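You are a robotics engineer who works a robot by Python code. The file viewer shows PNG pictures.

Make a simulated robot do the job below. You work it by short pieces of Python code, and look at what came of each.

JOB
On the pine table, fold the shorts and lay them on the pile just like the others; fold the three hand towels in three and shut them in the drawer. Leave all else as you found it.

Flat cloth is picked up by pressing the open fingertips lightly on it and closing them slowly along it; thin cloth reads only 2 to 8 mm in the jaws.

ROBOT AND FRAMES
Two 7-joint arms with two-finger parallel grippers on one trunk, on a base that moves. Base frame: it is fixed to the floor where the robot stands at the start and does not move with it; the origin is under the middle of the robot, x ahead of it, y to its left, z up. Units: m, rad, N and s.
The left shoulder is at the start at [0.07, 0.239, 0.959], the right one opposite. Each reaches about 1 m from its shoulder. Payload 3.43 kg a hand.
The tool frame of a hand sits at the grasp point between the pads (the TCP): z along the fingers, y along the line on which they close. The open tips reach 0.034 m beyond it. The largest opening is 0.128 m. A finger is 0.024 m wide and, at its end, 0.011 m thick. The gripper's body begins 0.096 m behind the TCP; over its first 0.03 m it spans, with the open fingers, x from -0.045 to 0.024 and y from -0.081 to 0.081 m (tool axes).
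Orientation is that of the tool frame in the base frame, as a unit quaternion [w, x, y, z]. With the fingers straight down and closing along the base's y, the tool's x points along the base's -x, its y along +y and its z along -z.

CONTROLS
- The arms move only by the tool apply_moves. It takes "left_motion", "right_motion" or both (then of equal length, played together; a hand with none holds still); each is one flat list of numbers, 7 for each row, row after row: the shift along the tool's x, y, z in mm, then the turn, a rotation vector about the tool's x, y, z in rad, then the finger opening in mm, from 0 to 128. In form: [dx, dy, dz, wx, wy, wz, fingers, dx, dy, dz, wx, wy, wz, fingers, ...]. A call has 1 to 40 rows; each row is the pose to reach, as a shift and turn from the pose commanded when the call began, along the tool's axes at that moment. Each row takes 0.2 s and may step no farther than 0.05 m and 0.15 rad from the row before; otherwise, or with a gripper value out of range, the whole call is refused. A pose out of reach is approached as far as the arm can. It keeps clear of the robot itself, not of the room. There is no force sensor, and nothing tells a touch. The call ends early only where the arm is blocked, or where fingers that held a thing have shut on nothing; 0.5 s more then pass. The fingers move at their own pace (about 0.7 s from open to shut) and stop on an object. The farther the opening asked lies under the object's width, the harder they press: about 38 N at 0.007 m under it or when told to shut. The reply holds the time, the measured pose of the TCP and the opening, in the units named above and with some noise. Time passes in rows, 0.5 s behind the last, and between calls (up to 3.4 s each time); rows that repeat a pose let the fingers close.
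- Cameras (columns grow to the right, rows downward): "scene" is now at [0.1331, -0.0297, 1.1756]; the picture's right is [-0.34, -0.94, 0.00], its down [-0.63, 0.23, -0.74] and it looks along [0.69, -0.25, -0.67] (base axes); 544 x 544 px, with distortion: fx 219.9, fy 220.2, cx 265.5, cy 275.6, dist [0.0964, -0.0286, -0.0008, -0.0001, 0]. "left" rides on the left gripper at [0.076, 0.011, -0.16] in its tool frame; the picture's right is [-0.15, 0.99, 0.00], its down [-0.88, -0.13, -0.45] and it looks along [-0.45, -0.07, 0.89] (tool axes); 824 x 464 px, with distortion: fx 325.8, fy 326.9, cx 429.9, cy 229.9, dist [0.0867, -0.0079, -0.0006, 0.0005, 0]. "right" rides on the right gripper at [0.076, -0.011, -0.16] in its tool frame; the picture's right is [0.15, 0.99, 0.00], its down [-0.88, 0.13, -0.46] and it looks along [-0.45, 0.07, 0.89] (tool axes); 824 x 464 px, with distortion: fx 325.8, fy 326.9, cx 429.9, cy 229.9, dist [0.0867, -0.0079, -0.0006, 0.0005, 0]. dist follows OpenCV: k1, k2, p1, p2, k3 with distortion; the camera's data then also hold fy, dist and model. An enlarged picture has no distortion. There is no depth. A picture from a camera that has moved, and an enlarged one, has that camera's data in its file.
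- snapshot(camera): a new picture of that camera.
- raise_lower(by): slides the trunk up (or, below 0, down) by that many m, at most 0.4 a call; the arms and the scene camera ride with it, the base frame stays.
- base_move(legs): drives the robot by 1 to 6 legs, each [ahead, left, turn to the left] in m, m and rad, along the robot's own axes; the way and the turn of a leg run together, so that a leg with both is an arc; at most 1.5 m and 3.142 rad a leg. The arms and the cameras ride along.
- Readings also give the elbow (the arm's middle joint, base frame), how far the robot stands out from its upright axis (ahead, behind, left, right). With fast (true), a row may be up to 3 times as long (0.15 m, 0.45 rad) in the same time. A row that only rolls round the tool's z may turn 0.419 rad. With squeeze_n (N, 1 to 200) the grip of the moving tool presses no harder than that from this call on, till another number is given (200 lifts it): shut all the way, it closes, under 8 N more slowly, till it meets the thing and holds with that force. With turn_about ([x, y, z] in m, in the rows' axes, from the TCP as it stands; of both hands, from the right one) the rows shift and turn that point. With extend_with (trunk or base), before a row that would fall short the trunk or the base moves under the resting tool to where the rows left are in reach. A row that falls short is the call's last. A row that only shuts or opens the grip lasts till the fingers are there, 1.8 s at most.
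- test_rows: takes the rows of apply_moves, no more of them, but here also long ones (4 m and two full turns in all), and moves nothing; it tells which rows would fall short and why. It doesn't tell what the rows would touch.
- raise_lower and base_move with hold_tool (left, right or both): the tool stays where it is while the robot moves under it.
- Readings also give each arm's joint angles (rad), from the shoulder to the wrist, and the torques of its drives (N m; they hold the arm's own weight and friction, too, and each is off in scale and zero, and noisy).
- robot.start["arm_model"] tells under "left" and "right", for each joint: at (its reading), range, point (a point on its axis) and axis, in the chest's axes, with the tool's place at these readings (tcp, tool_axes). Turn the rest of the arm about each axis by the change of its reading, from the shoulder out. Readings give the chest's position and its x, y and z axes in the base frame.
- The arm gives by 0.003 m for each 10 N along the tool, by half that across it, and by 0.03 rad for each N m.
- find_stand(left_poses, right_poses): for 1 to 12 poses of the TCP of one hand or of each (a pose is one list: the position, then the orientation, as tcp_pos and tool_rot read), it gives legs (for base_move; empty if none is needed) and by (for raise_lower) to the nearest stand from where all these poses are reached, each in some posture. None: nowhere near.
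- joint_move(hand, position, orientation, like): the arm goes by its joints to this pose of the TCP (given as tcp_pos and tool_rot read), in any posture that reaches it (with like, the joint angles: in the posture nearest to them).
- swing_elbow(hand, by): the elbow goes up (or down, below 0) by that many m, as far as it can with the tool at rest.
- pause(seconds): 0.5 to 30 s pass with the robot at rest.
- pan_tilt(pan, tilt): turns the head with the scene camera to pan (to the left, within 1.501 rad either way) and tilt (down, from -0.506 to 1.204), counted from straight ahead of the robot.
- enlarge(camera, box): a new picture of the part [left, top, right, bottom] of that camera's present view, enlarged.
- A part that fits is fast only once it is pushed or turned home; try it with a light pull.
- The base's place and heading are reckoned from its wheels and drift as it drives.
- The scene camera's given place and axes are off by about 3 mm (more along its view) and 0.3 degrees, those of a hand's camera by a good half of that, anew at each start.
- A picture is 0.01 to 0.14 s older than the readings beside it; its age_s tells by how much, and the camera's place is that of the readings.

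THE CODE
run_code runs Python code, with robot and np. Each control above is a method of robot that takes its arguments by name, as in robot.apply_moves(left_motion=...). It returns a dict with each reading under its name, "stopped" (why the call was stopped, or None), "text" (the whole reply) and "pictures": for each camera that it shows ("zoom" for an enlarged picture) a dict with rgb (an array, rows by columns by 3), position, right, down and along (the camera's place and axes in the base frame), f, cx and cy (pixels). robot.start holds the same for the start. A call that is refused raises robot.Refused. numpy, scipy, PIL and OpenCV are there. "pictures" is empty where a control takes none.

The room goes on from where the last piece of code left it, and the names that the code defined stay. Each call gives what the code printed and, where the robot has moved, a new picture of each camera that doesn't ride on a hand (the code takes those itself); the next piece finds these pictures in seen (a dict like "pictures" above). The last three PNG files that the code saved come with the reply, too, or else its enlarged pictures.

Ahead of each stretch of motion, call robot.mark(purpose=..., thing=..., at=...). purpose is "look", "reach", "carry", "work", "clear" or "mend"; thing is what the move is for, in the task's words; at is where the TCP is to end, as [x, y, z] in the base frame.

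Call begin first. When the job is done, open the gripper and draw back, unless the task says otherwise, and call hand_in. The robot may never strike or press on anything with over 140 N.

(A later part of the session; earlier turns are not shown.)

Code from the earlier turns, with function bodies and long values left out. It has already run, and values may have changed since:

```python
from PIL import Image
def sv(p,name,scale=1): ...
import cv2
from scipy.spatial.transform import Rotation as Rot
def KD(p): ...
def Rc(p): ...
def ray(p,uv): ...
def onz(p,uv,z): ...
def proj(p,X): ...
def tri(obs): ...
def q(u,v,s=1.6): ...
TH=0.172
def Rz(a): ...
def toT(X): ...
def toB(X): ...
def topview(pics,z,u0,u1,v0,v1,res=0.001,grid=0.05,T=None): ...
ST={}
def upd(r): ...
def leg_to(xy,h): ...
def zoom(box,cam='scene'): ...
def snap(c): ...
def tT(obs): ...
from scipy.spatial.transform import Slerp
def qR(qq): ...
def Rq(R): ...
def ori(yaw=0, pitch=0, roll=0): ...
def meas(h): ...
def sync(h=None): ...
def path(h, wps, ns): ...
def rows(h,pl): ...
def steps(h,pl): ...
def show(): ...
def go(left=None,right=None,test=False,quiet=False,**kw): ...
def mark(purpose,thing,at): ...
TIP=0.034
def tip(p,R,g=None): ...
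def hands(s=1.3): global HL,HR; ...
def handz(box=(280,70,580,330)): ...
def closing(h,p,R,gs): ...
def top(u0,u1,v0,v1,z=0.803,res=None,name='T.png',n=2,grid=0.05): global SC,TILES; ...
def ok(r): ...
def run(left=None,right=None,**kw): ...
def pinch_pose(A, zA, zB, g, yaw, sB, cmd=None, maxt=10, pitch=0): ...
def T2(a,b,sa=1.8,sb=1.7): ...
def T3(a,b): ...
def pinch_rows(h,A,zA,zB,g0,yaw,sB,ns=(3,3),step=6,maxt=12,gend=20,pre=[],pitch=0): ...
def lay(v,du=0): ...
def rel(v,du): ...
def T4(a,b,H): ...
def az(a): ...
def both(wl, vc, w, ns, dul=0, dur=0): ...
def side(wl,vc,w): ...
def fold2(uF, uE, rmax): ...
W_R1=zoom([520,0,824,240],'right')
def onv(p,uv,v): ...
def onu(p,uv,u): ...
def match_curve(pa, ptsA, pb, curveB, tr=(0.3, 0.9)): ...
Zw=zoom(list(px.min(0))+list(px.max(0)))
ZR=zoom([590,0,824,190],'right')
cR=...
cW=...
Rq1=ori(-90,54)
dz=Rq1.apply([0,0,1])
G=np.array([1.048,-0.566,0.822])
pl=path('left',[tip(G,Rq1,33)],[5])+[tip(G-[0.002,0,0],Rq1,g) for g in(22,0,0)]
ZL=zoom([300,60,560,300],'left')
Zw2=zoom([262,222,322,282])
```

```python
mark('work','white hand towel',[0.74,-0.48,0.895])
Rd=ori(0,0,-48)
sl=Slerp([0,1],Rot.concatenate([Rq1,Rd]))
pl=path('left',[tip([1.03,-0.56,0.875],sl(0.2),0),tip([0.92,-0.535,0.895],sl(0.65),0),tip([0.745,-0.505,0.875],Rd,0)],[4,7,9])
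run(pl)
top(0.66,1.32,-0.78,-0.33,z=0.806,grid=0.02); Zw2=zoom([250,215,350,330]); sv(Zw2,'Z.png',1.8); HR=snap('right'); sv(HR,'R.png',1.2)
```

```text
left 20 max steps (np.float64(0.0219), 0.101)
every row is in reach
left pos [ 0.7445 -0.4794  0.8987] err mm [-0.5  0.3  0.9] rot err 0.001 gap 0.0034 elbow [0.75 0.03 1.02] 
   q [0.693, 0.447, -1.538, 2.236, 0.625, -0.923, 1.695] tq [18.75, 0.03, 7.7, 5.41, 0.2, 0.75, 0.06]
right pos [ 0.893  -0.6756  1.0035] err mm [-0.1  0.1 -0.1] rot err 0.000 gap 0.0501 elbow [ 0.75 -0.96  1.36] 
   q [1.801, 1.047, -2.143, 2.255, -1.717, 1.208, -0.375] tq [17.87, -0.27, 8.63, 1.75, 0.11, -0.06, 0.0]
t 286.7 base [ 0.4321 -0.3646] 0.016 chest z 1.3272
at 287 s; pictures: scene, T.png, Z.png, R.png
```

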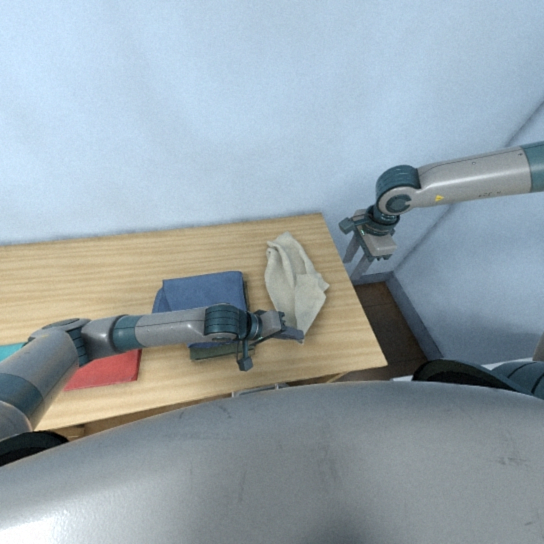

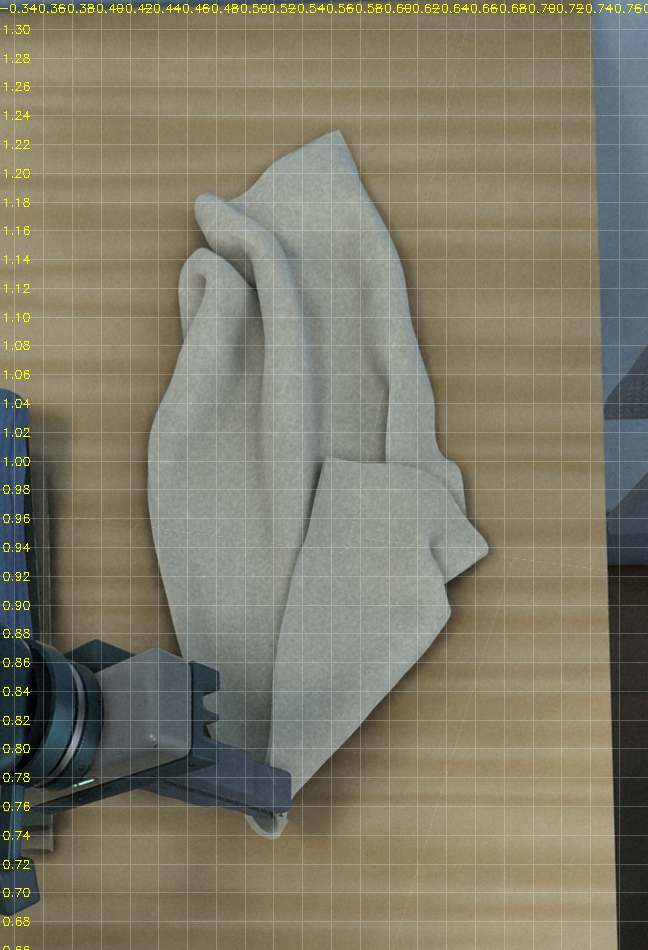

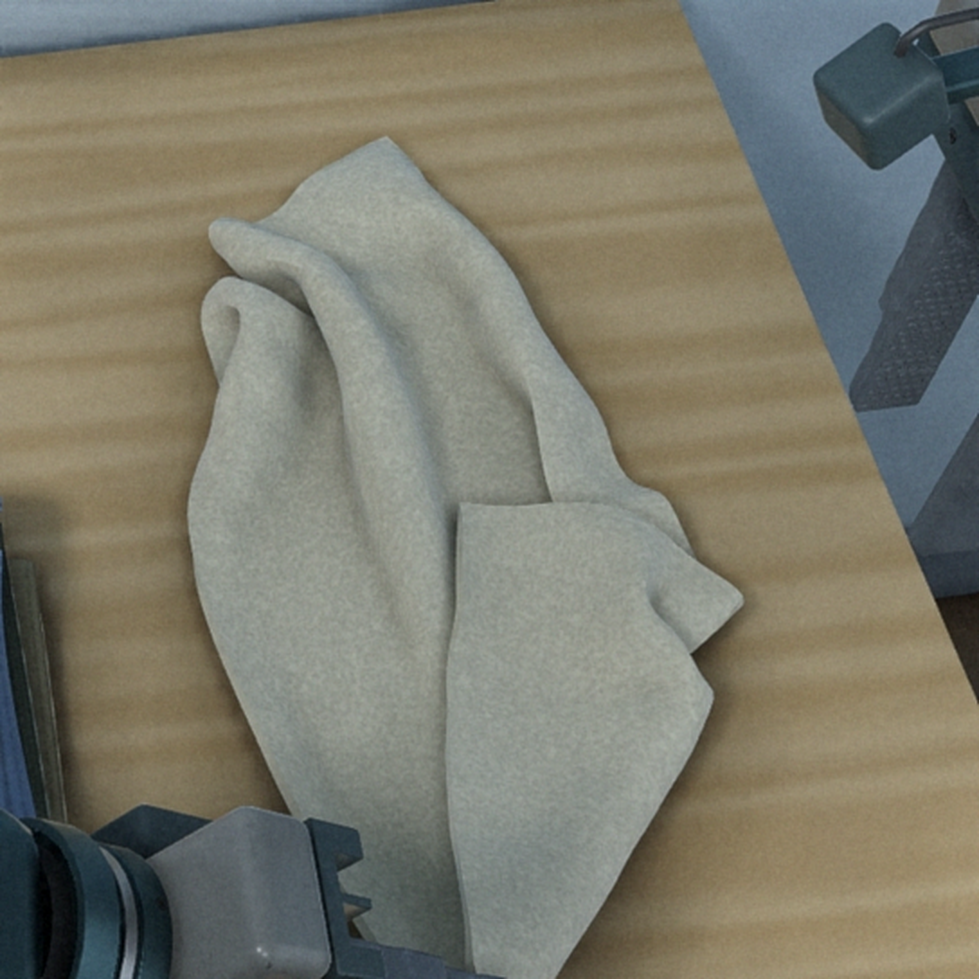

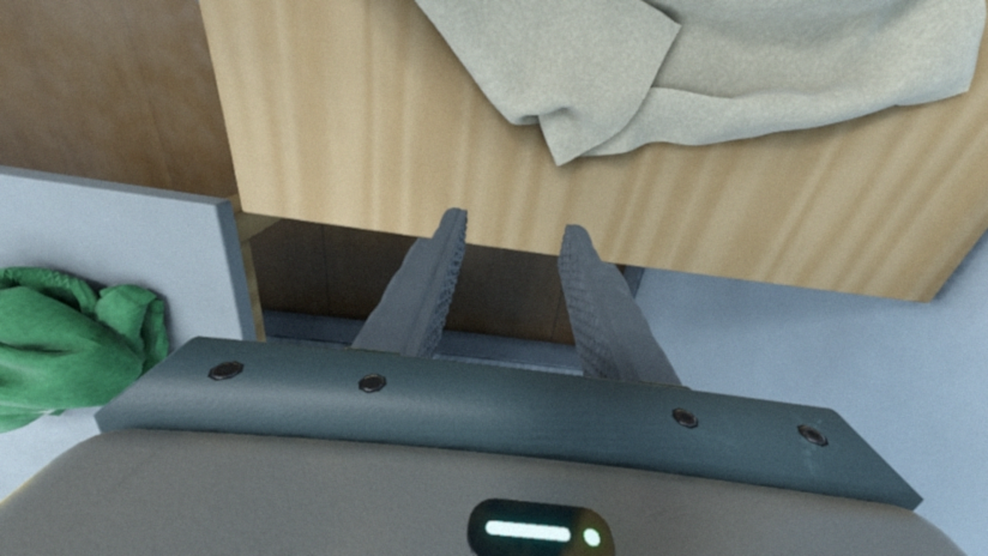

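```python
ZR=zoom([440,0,640,140],'right'); sv(ZR,'R.png',1.6)
Zw3=zoom([280,255,325,300]); sv(Zw3,'Z.png',1.7)
print('Q3',tT([(Zw2,q(460,504,1.8)),(HR,q(681,26,1.2))]))
print('far corner',tT([(Zw2,q(387,137,1.8)),(HR,q(968,91,1.2))]))
print('kink',tT([(Zw2,q(744,601,1.8)),(HR,q(560,165,1.2))]))
```

```text
Q3 (array([ 0.992 , -0.553 ,  0.8214]), [0.0015, 0.0015])
far corner (array([ 1.2253, -0.5643,  0.8067]), [0.0025, 0.0025])
kink (array([ 0.9265, -0.6605,  0.8261]), [0.0004, 0.0004])
at 287 s; pictures: R.png, Z.png
```

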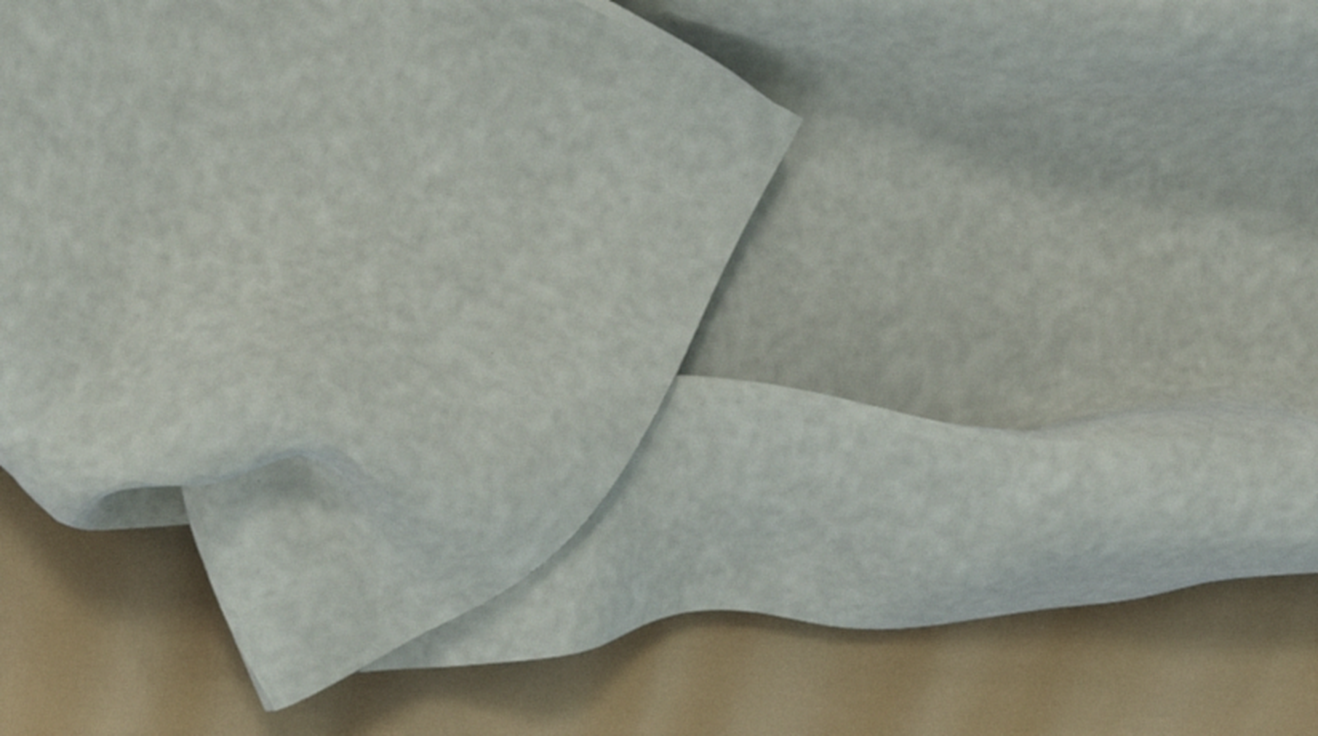

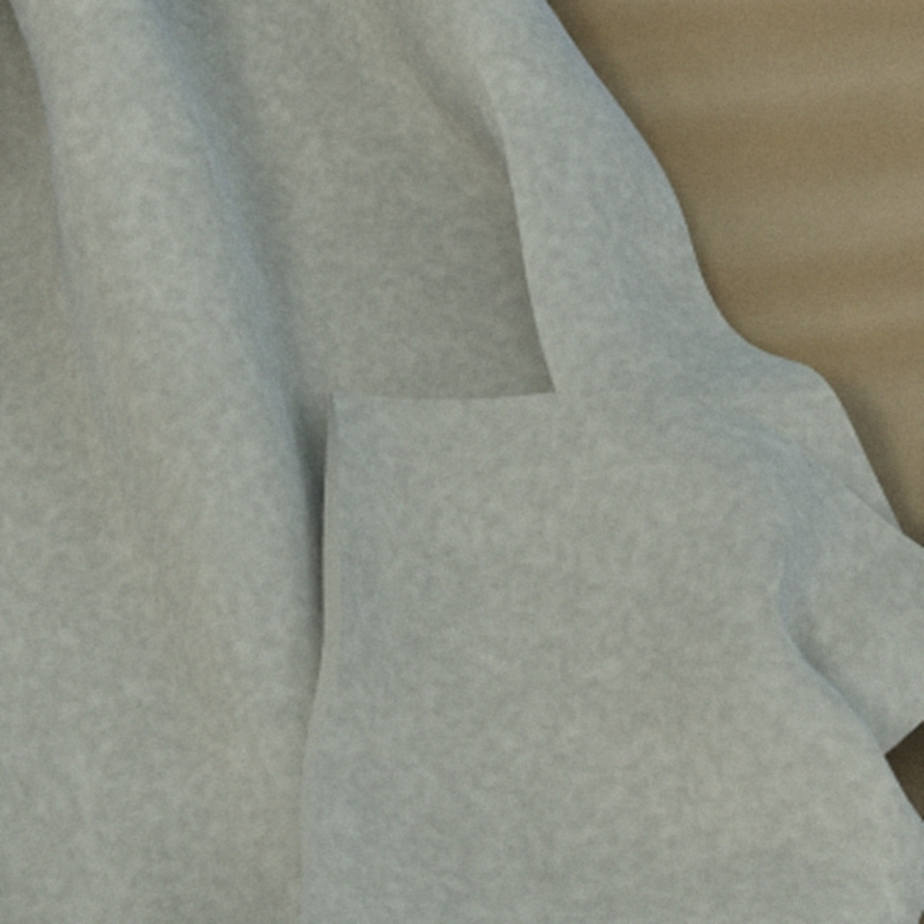

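```python
A=np.array([0.992,-0.553])+0.02*az(166)+0.031*az(256)
mark('reach','white hand towel',[A[0]+0.004,A[1]+0.015,0.842])
p0=pinch_pose(A,0.8075,0.8075,37,-14,1)
pr=path('right',[(p0[0]+[0,0,0.045],p0[1],37)],[12])
run(None,pr)
ZR=zoom([280,40,580,300],'right'); sv(ZR,'R.png',1.6)
P,R=p0[0],p0[1]
im=cv2.resize(ZR['rgb'],None,fx=1.6,fy=1.6,interpolation=cv2.INTER_CUBIC)
def draw_fingers(im,pic,P,R,g,s,dz=0.0):
    for sg in(1,-1):
        pts=[P+R.apply([x,sg*y,TIP])+[0,0,dz] for x,y in((.012,g/2000),(-.012,g/2000),(-.012,g/2000+.011),(.012,g/2000+.011))]
        cv2.polylines(im,[(proj(pic,toB(pts))*s).round().astype(np.int32)],True,(255,255,0),1)
draw_fingers(im,ZR,P,R,37,1.6,0.012); Image.fromarray(im).save('R.png')
print(tT([(Zw3,q(333,397,1.7)),(HR,q(681,26,1.2))]))
```

```text
right 12 max steps (np.float64(0.0151), 0.108)
every row is in reach
left pos [ 0.7445 -0.4789  0.899 ] err mm [-0.5  0.8  1.2] rot err 0.003 gap 0.0034 elbow [0.75 0.03 1.02] 
   q [0.693, 0.445, -1.539, 2.238, 0.623, -0.923, 1.695] tq [17.46, 0.18, 8.26, 5.74, 0.12, 0.91, -0.1]
right pos [ 0.9692 -0.5602  0.8868] err mm [-0.3  0.1  0.3] rot err 0.006 gap 0.0381 elbow [ 0.88 -0.83  1.31] 
   q [1.583, 0.618, -2.189, 1.913, -1.799, 1.0, -1.515] tq [23.44, 2.95, 8.21, 1.99, -0.08, -0.17, 0.0]
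t 289.6 base [ 0.4321 -0.3646] 0.016 chest z 1.3279
(array([ 0.992 , -0.5531,  0.821 ]), [0.0014, 0.0014])
at 290 s; pictures: scene, R.png
```

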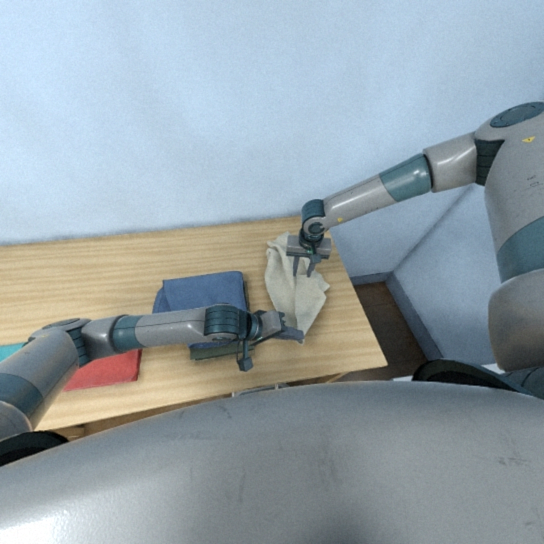

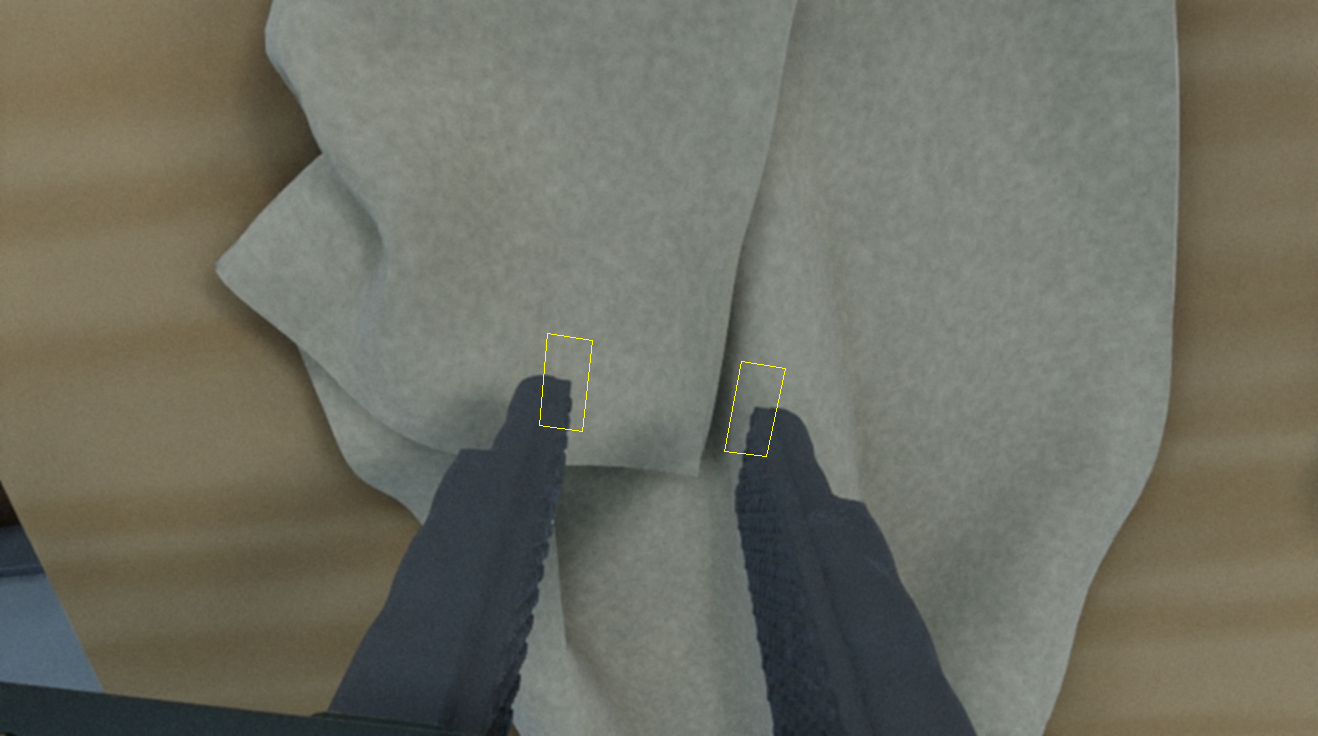

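```python
pr=pinch_rows('right',A,0.808,0.808,37,-14,1,ns=(2,3),gend=16,step=5,maxt=6)
run(None,pr)
sv(zoom([280,40,580,300],'right'),'R.png',1.4); sv(zoom([265,245,335,315]),'Z.png',1.5)
```

```text
right 12 max steps (np.float64(0.0137), 0.0)
every row is in reach
left pos [ 0.7445 -0.4789  0.899 ] err mm [-0.5  0.8  1.2] rot err 0.003 gap 0.0034 elbow [0.75 0.03 1.02] 
   q [0.693, 0.445, -1.539, 2.236, 0.625, -0.923, 1.695] tq [18.3, -0.13, 8.18, 5.33, 0.22, 0.84, 0.0]
right pos [ 0.967  -0.5725  0.8422] err mm [ 0.4 -0.   0.2] rot err 0.003 gap 0.0042 elbow [ 0.87 -0.83  1.27] 
   q [1.47, 0.639, -2.152, 1.85, -1.868, 0.99, -1.552] tq [22.3, 5.11, 7.3, 2.11, -0.15, 0.0, -0.01]
t 292.8 base [ 0.4321 -0.3646] 0.016 chest z 1.3278
at 293 s; pictures: scene, R.png, Z.png
```

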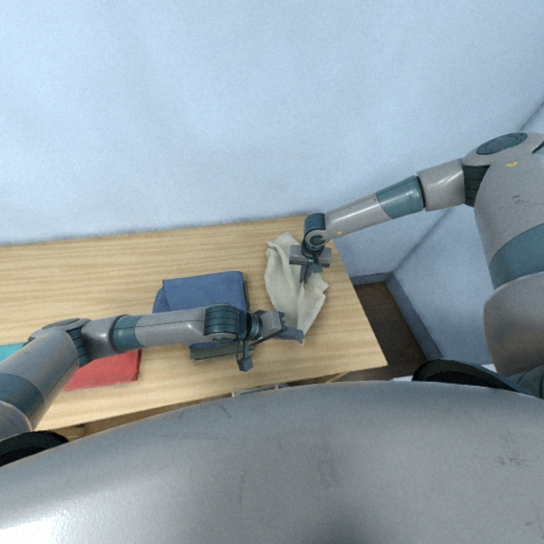

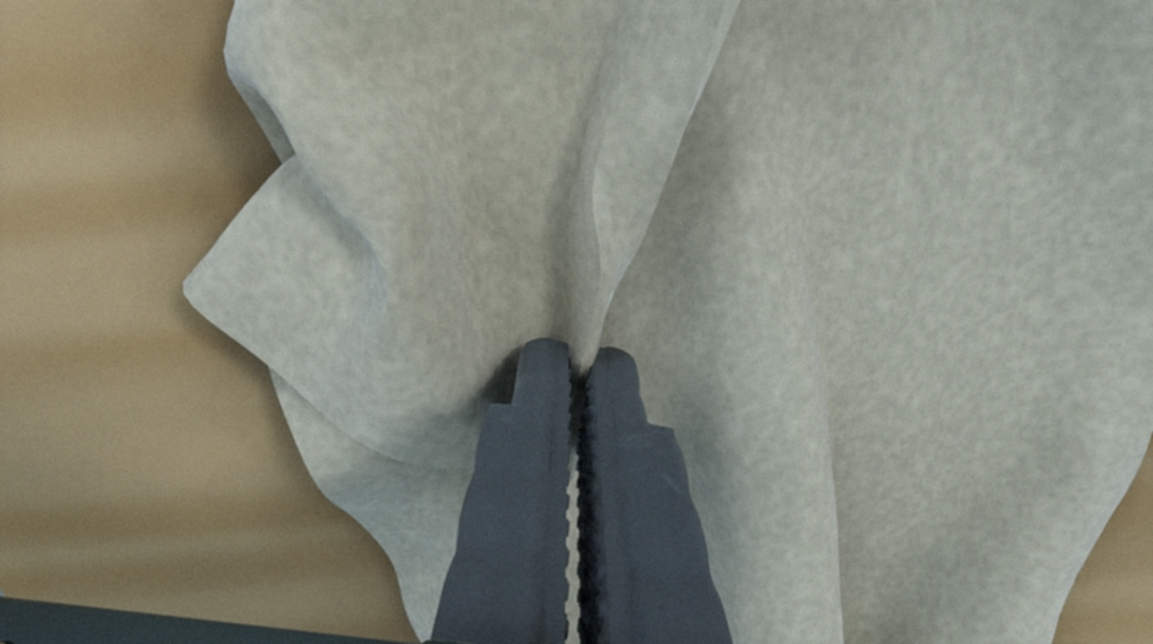

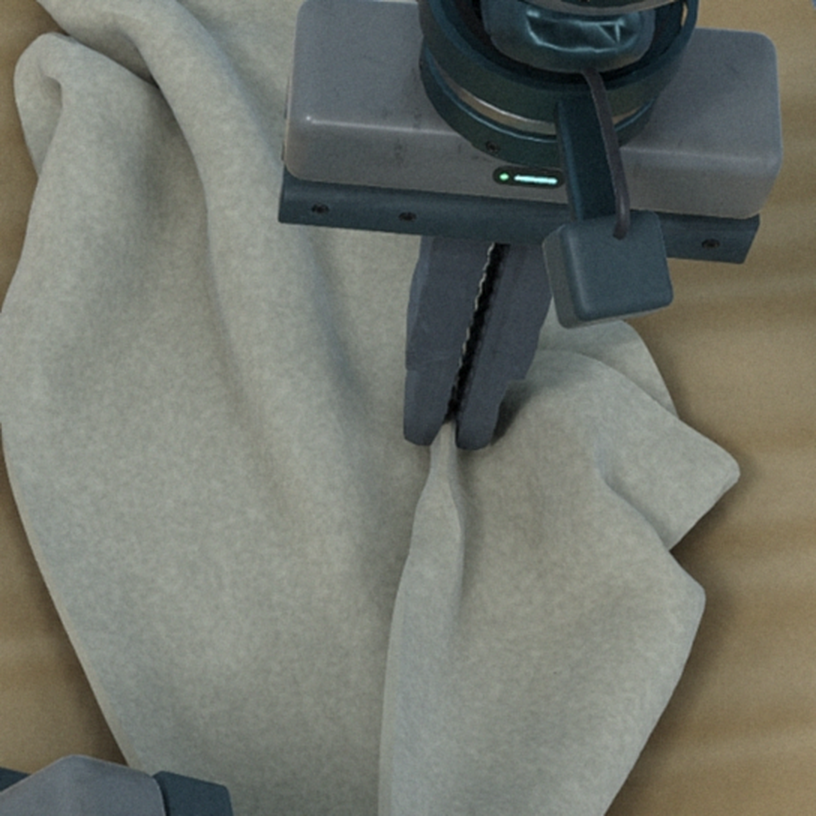

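```python
mark('carry','white hand towel',[0.98,-0.555,1.41])
pl=path('left',[tip([0.81,-0.475,0.97],ori(-25,0,-28),0),tip([0.90,-0.445,1.11],ori(-60,0,5),0),tip([0.97,-0.437,1.26],ori(-85,0,35),0),tip([1.01,-0.435,1.39],ori(-90,0,55),0)],[6,8,7,6])
pr=path('right',[tip([0.985,-0.61,0.94],ori(-35,0,0),0),tip([1.0,-0.655,1.11],ori(-65,0,15),0),tip([1.005,-0.672,1.26],ori(-86,0,37),0),tip([1.01,-0.675,1.39],ori(-90,0,55),0)],[6,8,7,6])
print([round(float(np.linalg.norm(a[0]+a[1].apply([0,0,TIP])-b[0]-b[1].apply([0,0,TIP]))),3) for a,b in zip(pl,pr)])
run(pl,pr)
hands(1.0); ZA=zoom([230,20,500,290]); sv(ZA,'Z.png',1.7)
```

```text
[0.236, 0.232, 0.229, 0.226, 0.224, 0.223, 0.222, 0.222, 0.222, 0.224, 0.226, 0.229, 0.231, 0.233, 0.233, 0.234, 0.235, 0.236, 0.236, 0.237, 0.238, 0.238, 0.238, 0.239, 0.239, 0.24, 0.24]
left 27 max steps (np.float64(0.0223), 0.104)
right 27 max steps (np.float64(0.0235), 0.076)
every row is in reach
left pos [ 0.9811 -0.4345  1.4102] err mm [-1.   0.5  0.7] rot err 0.004 gap 0.0034 elbow [ 0.86 -0.1   1.57] 
   q [2.155, 0.119, -1.482, 2.019, 1.237, -1.747, 0.271] tq [24.74, 5.52, 10.79, -3.89, -0.49, -0.09, -0.01]
right pos [ 0.9814 -0.6741  1.4103] err mm [-0.7  0.9  0.8] rot err 0.004 gap 0.0042 elbow [ 0.67 -0.98  1.47] 
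   q [2.37, 1.141, -1.712, 2.377, -1.836, 1.44, -0.302] tq [13.63, -7.81, 8.05, -4.35, -1.04, -0.36, 0.08]
t 299.5 base [ 0.4321 -0.3646] 0.016 chest z 1.3269
at 301 s; pictures: scene, L.png, R.png, Z.png
```

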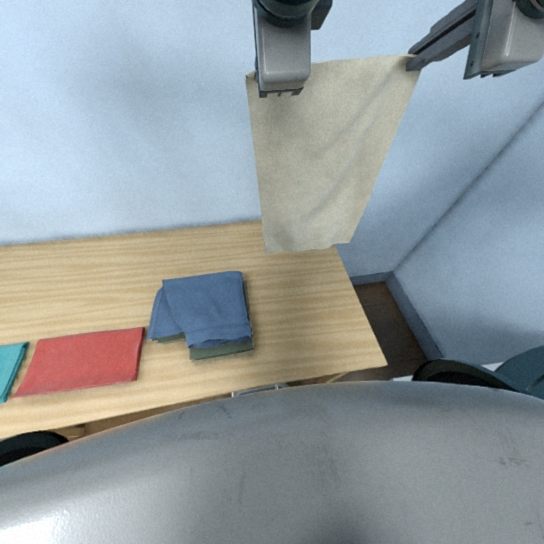

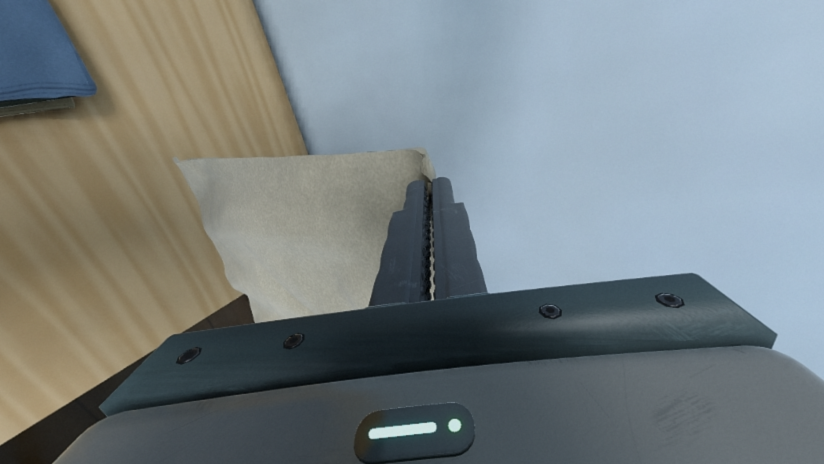

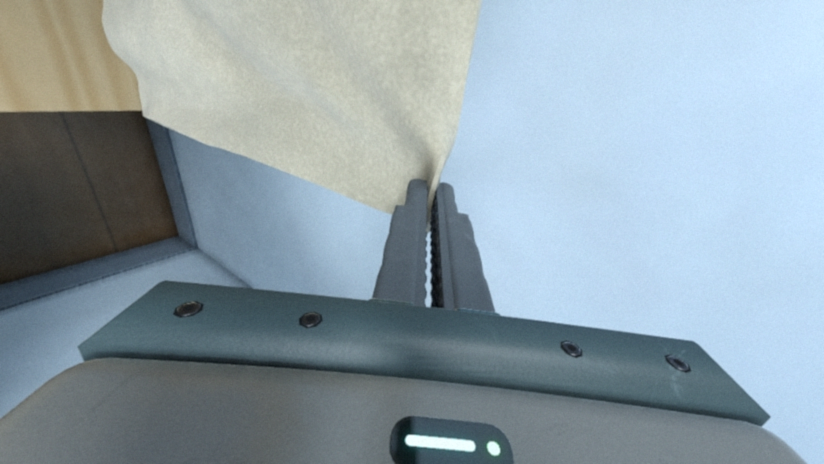

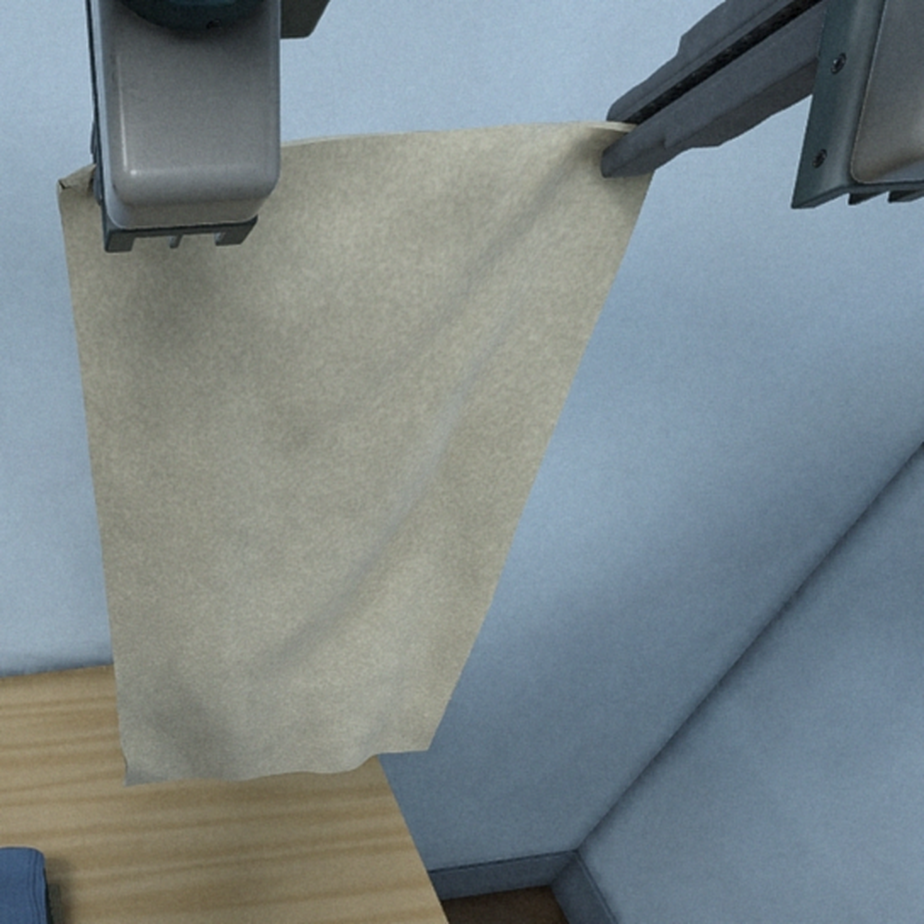

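```python
HL=snap('left');HR=snap('right');ZA=zoom([230,20,500,290])
print('BL',tT([(ZA,q(128,785,1.7)),(HL,(175,161))]))
print('BR',tT([(ZA,q(428,750,1.7)),(HR,(141,117))]))
print(onu(ZA,[q(60,185,1.7),q(652,175,1.7),q(200,776,1.7),q(320,772,1.7)],1.012))
handz((330,100,530,270))
SC=snap('scene'); print('table right edge',toT(onz(SC,[(387,364),(350,280)],0.8)),'pile',toT(onz(SC,[(254,349),(248,282)],0.81)))
```

```text
BL (array([ 1.0345, -0.4411,  0.9169]), [0.0005, 0.0005])
BR (array([ 1.0136, -0.7237,  0.948 ]), [0.0005, 0.0005])
[[ 1.012  -0.4076  1.3851]
 [ 1.012  -0.6947  1.3771]
 [ 1.012  -0.5047  0.9475]
 [ 1.012  -0.6211  0.9344]]
table right edge [[ 0.6542 -0.7605  0.8   ]
 [ 0.9538 -0.7542  0.8   ]] pile [[ 0.7434 -0.3659  0.81  ]
 [ 0.9901 -0.3685  0.81  ]]
at 301 s; pictures: H.png
```

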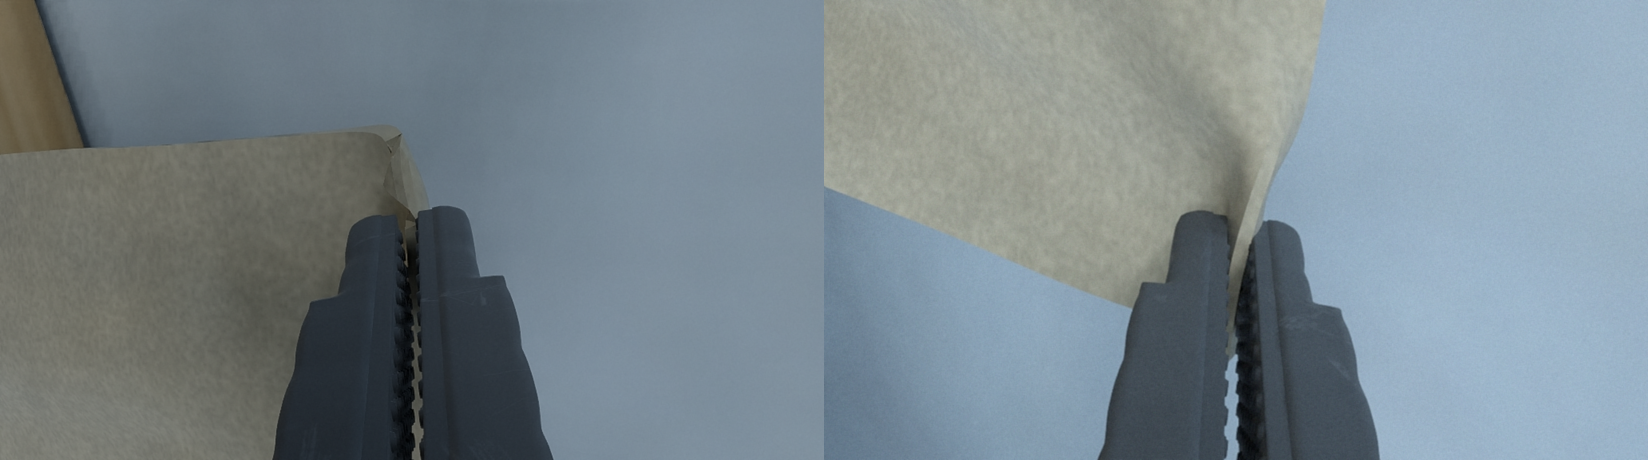

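```python
mark('carry','white hand towel',[0.65,-0.565,0.96])
r=upd(robot.base_move(legs=[leg_to(toB([0.35,-0.43,0]),TH+0.016)])); print(r['stopped']); sync(); show()
VC=-0.563;W=0.242
wl=[(1.07,1.34,55,0,-0.575),(1.155,1.28,52,0),(1.12,1.23,46,0),(0.98,1.10,28,0),(0.83,0.99,8,0),(0.66,0.925,-10,0)]
off=[(0,0.018),(0,0.018),(-0.002,0.018),(-0.008,0.015),(-0.013,0.011),(-0.016,0.008)]
ns=[6,4,3,7,7,8]
pl=path('left',[tip([x[0]+o[0],(x[4] if len(x)>4 else VC)+W/2,x[1]+o[1]],ori(-90,0,x[2]),0) for x,o in zip(wl,off)],ns)
pr=both(wl,VC,W,ns)[1]
run(pl,pr)
top(0.6,1.2,-0.8,-0.3,z=0.804,grid=0.02); hands(1.0)
```

```text
None
left pos [ 0.9008 -0.4971  1.4093] err mm [0. 0. 0.] rot err 0.000 gap 0.0034 elbow [ 0.77 -0.17  1.57] 
   q [2.155, 0.12, -1.482, 2.021, 1.237, -1.747, 0.271] tq [25.45, 3.77, 11.07, -4.48, -0.5, -0.17, 0.02]
right pos [ 0.9011 -0.7368  1.4096] err mm [0. 0. 0.] rot err 0.000 gap 0.0042 elbow [ 0.58 -1.04  1.47] 
   q [2.368, 1.138, -1.712, 2.377, -1.838, 1.442, -0.298] tq [13.81, -6.35, 7.99, -3.77, -1.05, -0.34, 0.04]
t 302.9 base [ 0.351  -0.4328] 0.019 chest z 1.3269
left 35 max steps (np.float64(0.0321), 0.05)
right 35 max steps (np.float64(0.032), 0.05)
right hand would fall short: row 35 (row 35: joint 4 at its end (1 is at the shoulder); short by 0.009 m and 0.017 rad; the last pose is in reach with the trunk moved by 0.05 m; with extend_with the robot looks for a place from which the rows are in reach)
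NOT RUN
at 305 s; pictures: scene, T.png, L.png, R.png
```

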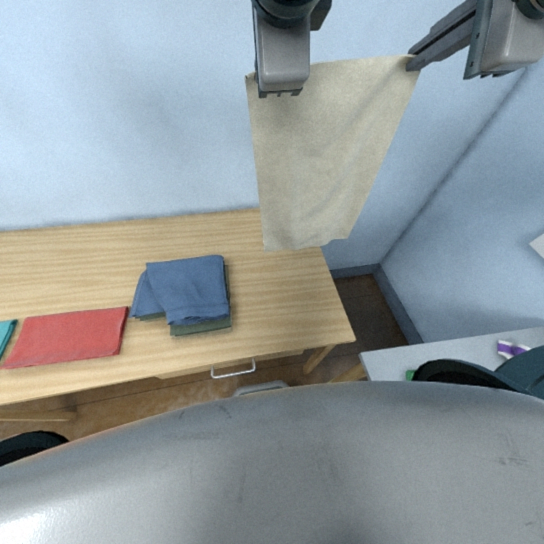

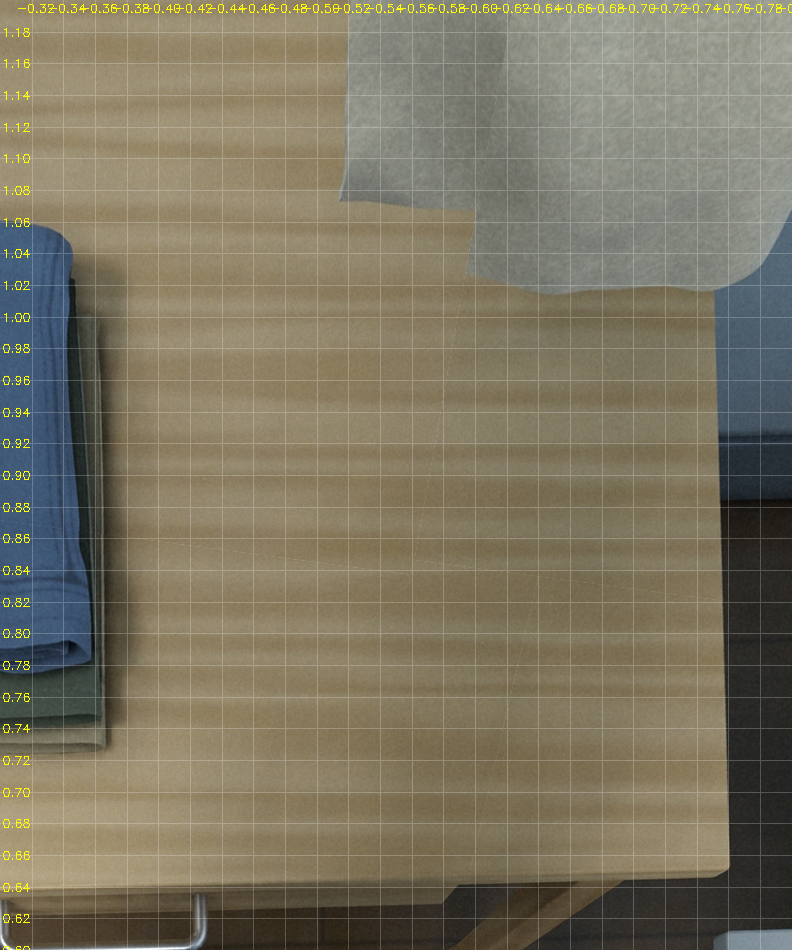

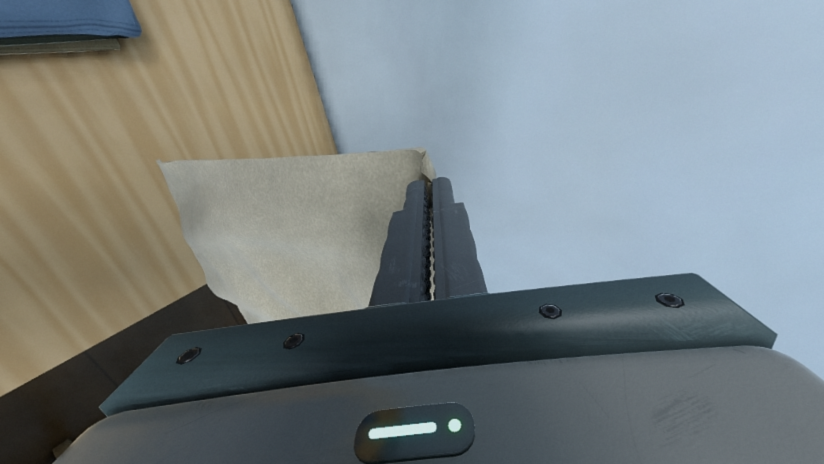

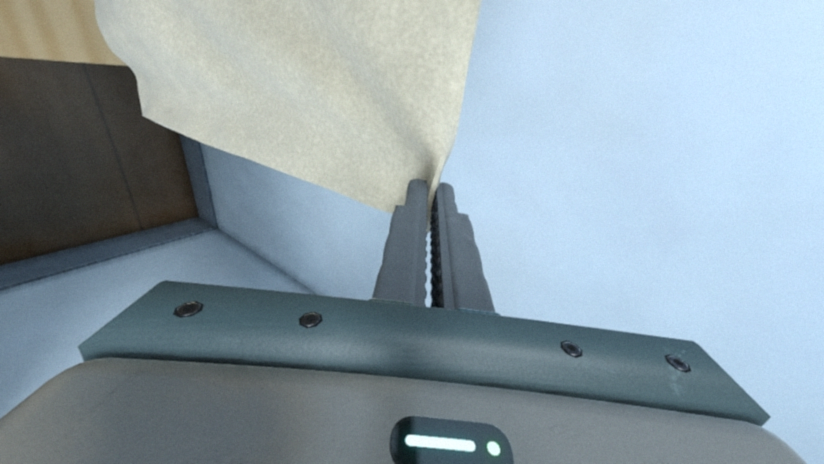

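```python
VC=-0.562
wl[-1]=(0.675,0.925,-12,0); wl[-2]=(0.84,0.99,7,0)
pl=path('left',[tip([x[0]+o[0],(x[4] if len(x)>4 else VC)+W/2,x[1]+o[1]],ori(-90,0,x[2]),0) for x,o in zip(wl,off)],ns)
pr=both(wl,VC,W,ns)[1]
run(pl,pr)
top(0.6,1.2,-0.8,-0.3,z=0.804,grid=0.02); hands(1.0)
```

```text
left 35 max steps (np.float64(0.0321), 0.052)
right 35 max steps (np.float64(0.0321), 0.052)
every row is in reach
left pos [ 0.666  -0.4429  0.9665] err mm [-0.  -1.9  0.2] rot err 0.002 gap 0.0034 elbow [ 0.83 -0.13  1.23] 
   q [1.351, 0.211, -1.77, 2.229, 1.435, -1.422, 0.438] tq [25.79, -0.89, 11.37, 1.16, 0.41, 0.19, -0.07]
right pos [ 0.6812 -0.6851  0.9577] err mm [-0.9 -2.1 -0.6] rot err 0.004 gap 0.0042 elbow [ 0.71 -1.    1.31] 
   q [1.576, 0.951, -2.114, 2.463, -1.787, 1.239, -0.037] tq [16.05, 3.98, 6.25, 3.84, 0.25, -0.13, -0.01]
t 317.1 base [ 0.351  -0.4329] 0.019 chest z 1.3275
at 317 s; pictures: scene, T.png, L.png, R.png
```

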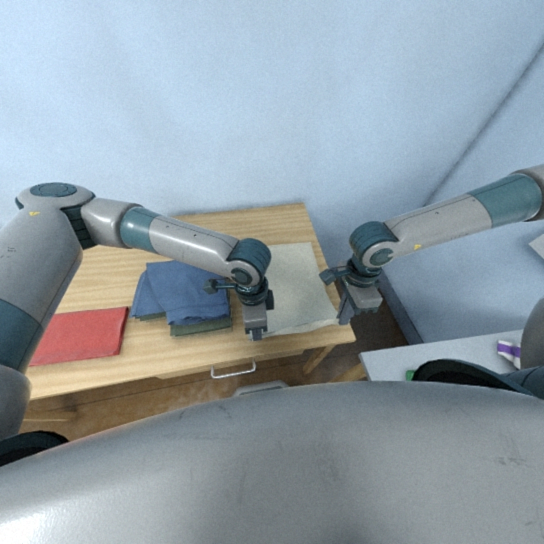

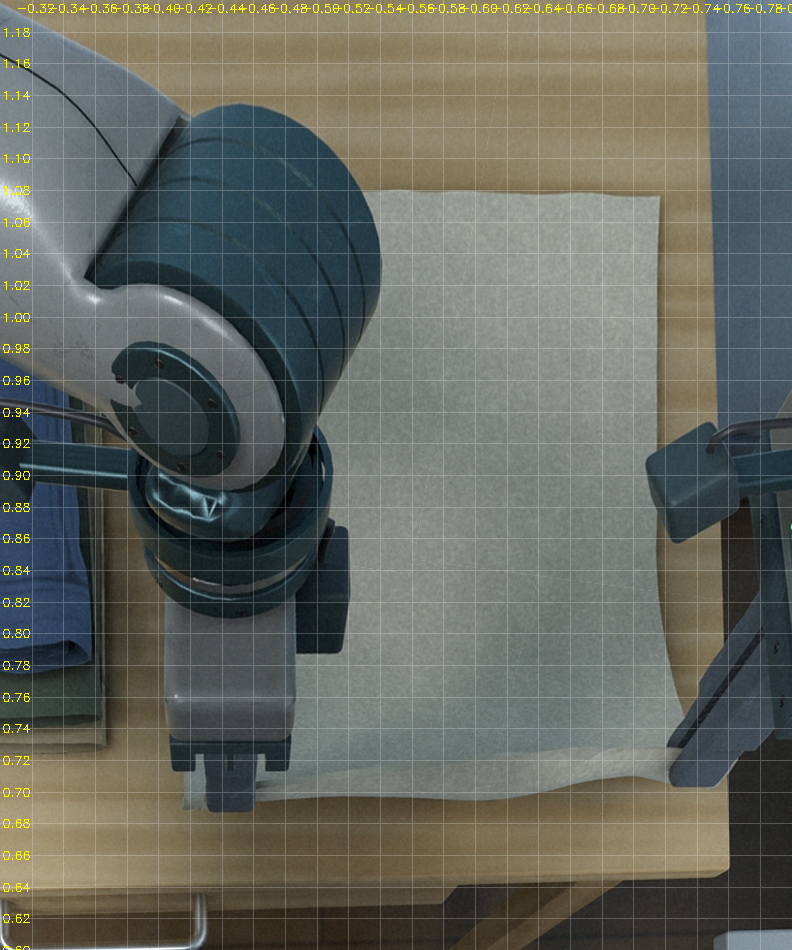

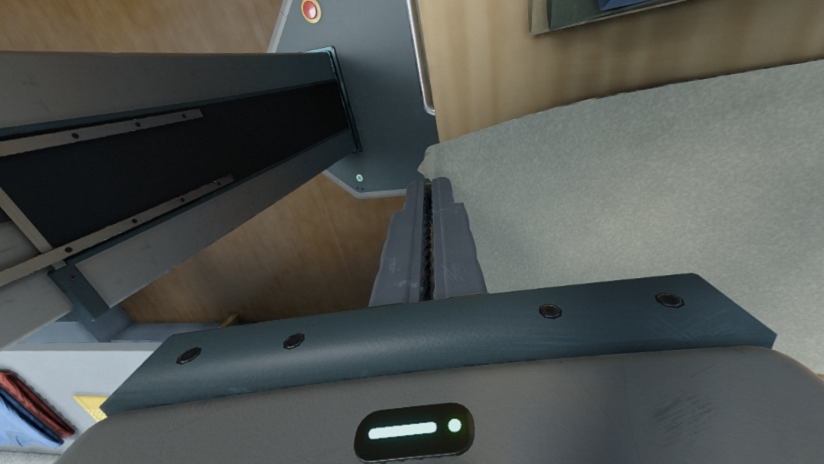

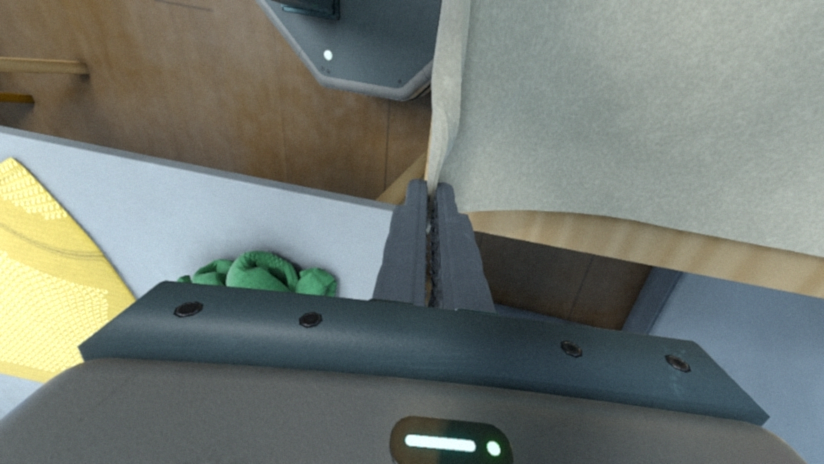

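```python
print(toT(onz(HL,[(820,61),(620,93)],0.804)),toT(onz(HR,[(820,253),(620,220)],0.804)))
mark('work','white hand towel',[0.89,-0.568,0.853])
VC=-0.568; d0=0.043
wl=[(0.69+d0,0.912,-15,0),(0.757+d0,0.886,-22,0),(0.803+d0,0.85,-30,0),(0.819+d0,0.826,-35,0)]
off=[(-0.008,0.014),(0.005,0.013),(0.015,0.006),(0.019,0)]
pl=path('left',[tip([x[0]+o[0],VC+W/2,x[1]+o[1]],ori(-90,0,x[2]),0) for x,o in zip(wl,off)],[4,4,4,3])
pr=both(wl,VC,W,[4,4,4,3])[1]
w2=[(0.821,0.827,-35,30),(0.821,0.827,-35,30),(0.828,0.827,-33,30),(0.839,0.825,-30,30),(0.852,0.822,-26,30),(0.866,0.819,-21,30),(0.882,0.817,-16,30),(0.90,0.823,-12,30),(0.925,0.835,-8,32),(0.953,0.845,-5,36),(0.983,0.848,-4,42),(1.006,0.845,-3,46),(1.02,0.84,-3,48)]
sl,sr=side([(x[0]+d0,)+x[1:] for x in w2],VC,W)
sl=[(p+[0.018*max(0,1-i/11),0.009*max(0,(i-7)/5),0],R,g) for i,(p,R,g) in enumerate(sl)]
sr=[(p+[0,-0.005*max(0,(i-7)/5),0],R,g) for i,(p,R,g) in enumerate(sr)]
if ok(go(pl+sl,pr+sr,test=True)):
    go(pl,pr,quiet=True); print(ST['left_finger_gap'],ST['right_finger_gap'])
    mark('clear','white hand towel',[1.06,-0.568,0.875])
    run(sl,sr)
top(0.66,1.16,-0.78,-0.35,z=0.806,grid=0.02); hands(1.0)
```

```text
[[ 0.909  -0.4164  0.804 ]
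 [ 0.7944 -0.4165  0.804 ]] [[ 0.9788 -0.7097  0.804 ]
 [ 0.8336 -0.7144  0.804 ]]
left 28 max steps (np.float64(0.028), 0.087)
right 28 max steps (np.float64(0.0296), 0.087)
every row is in reach
0.0034 0.0042
left 13 max steps (np.float64(0.028), 0.087)
right 13 max steps (np.float64(0.0296), 0.087)
every row is in reach
left pos [ 1.0654 -0.4402  0.8745] err mm [ 0.6 -2.2  0.5] rot err 0.006 gap 0.049 elbow [ 0.83 -0.22  1.21] 
   q [1.314, -0.012, -1.731, 0.812, 1.518, -1.314, -0.745] tq [36.08, -2.37, 9.16, -0.22, 0.09, 0.07, -0.01]
right pos [ 1.0647 -0.6953  0.8739] err mm [-0.1 -1.3 -0.1] rot err 0.002 gap 0.0493 elbow [ 0.81 -0.85  1.27] 
   q [1.454, 0.52, -1.997, 1.161, -1.438, 1.122, -0.929] tq [28.79, 4.38, 8.18, -0.32, 0.04, -0.08, 0.04]
t 324.7 base [ 0.351  -0.4329] 0.019 chest z 1.3261
at 325 s; pictures: scene, T.png, L.png, R.png
```

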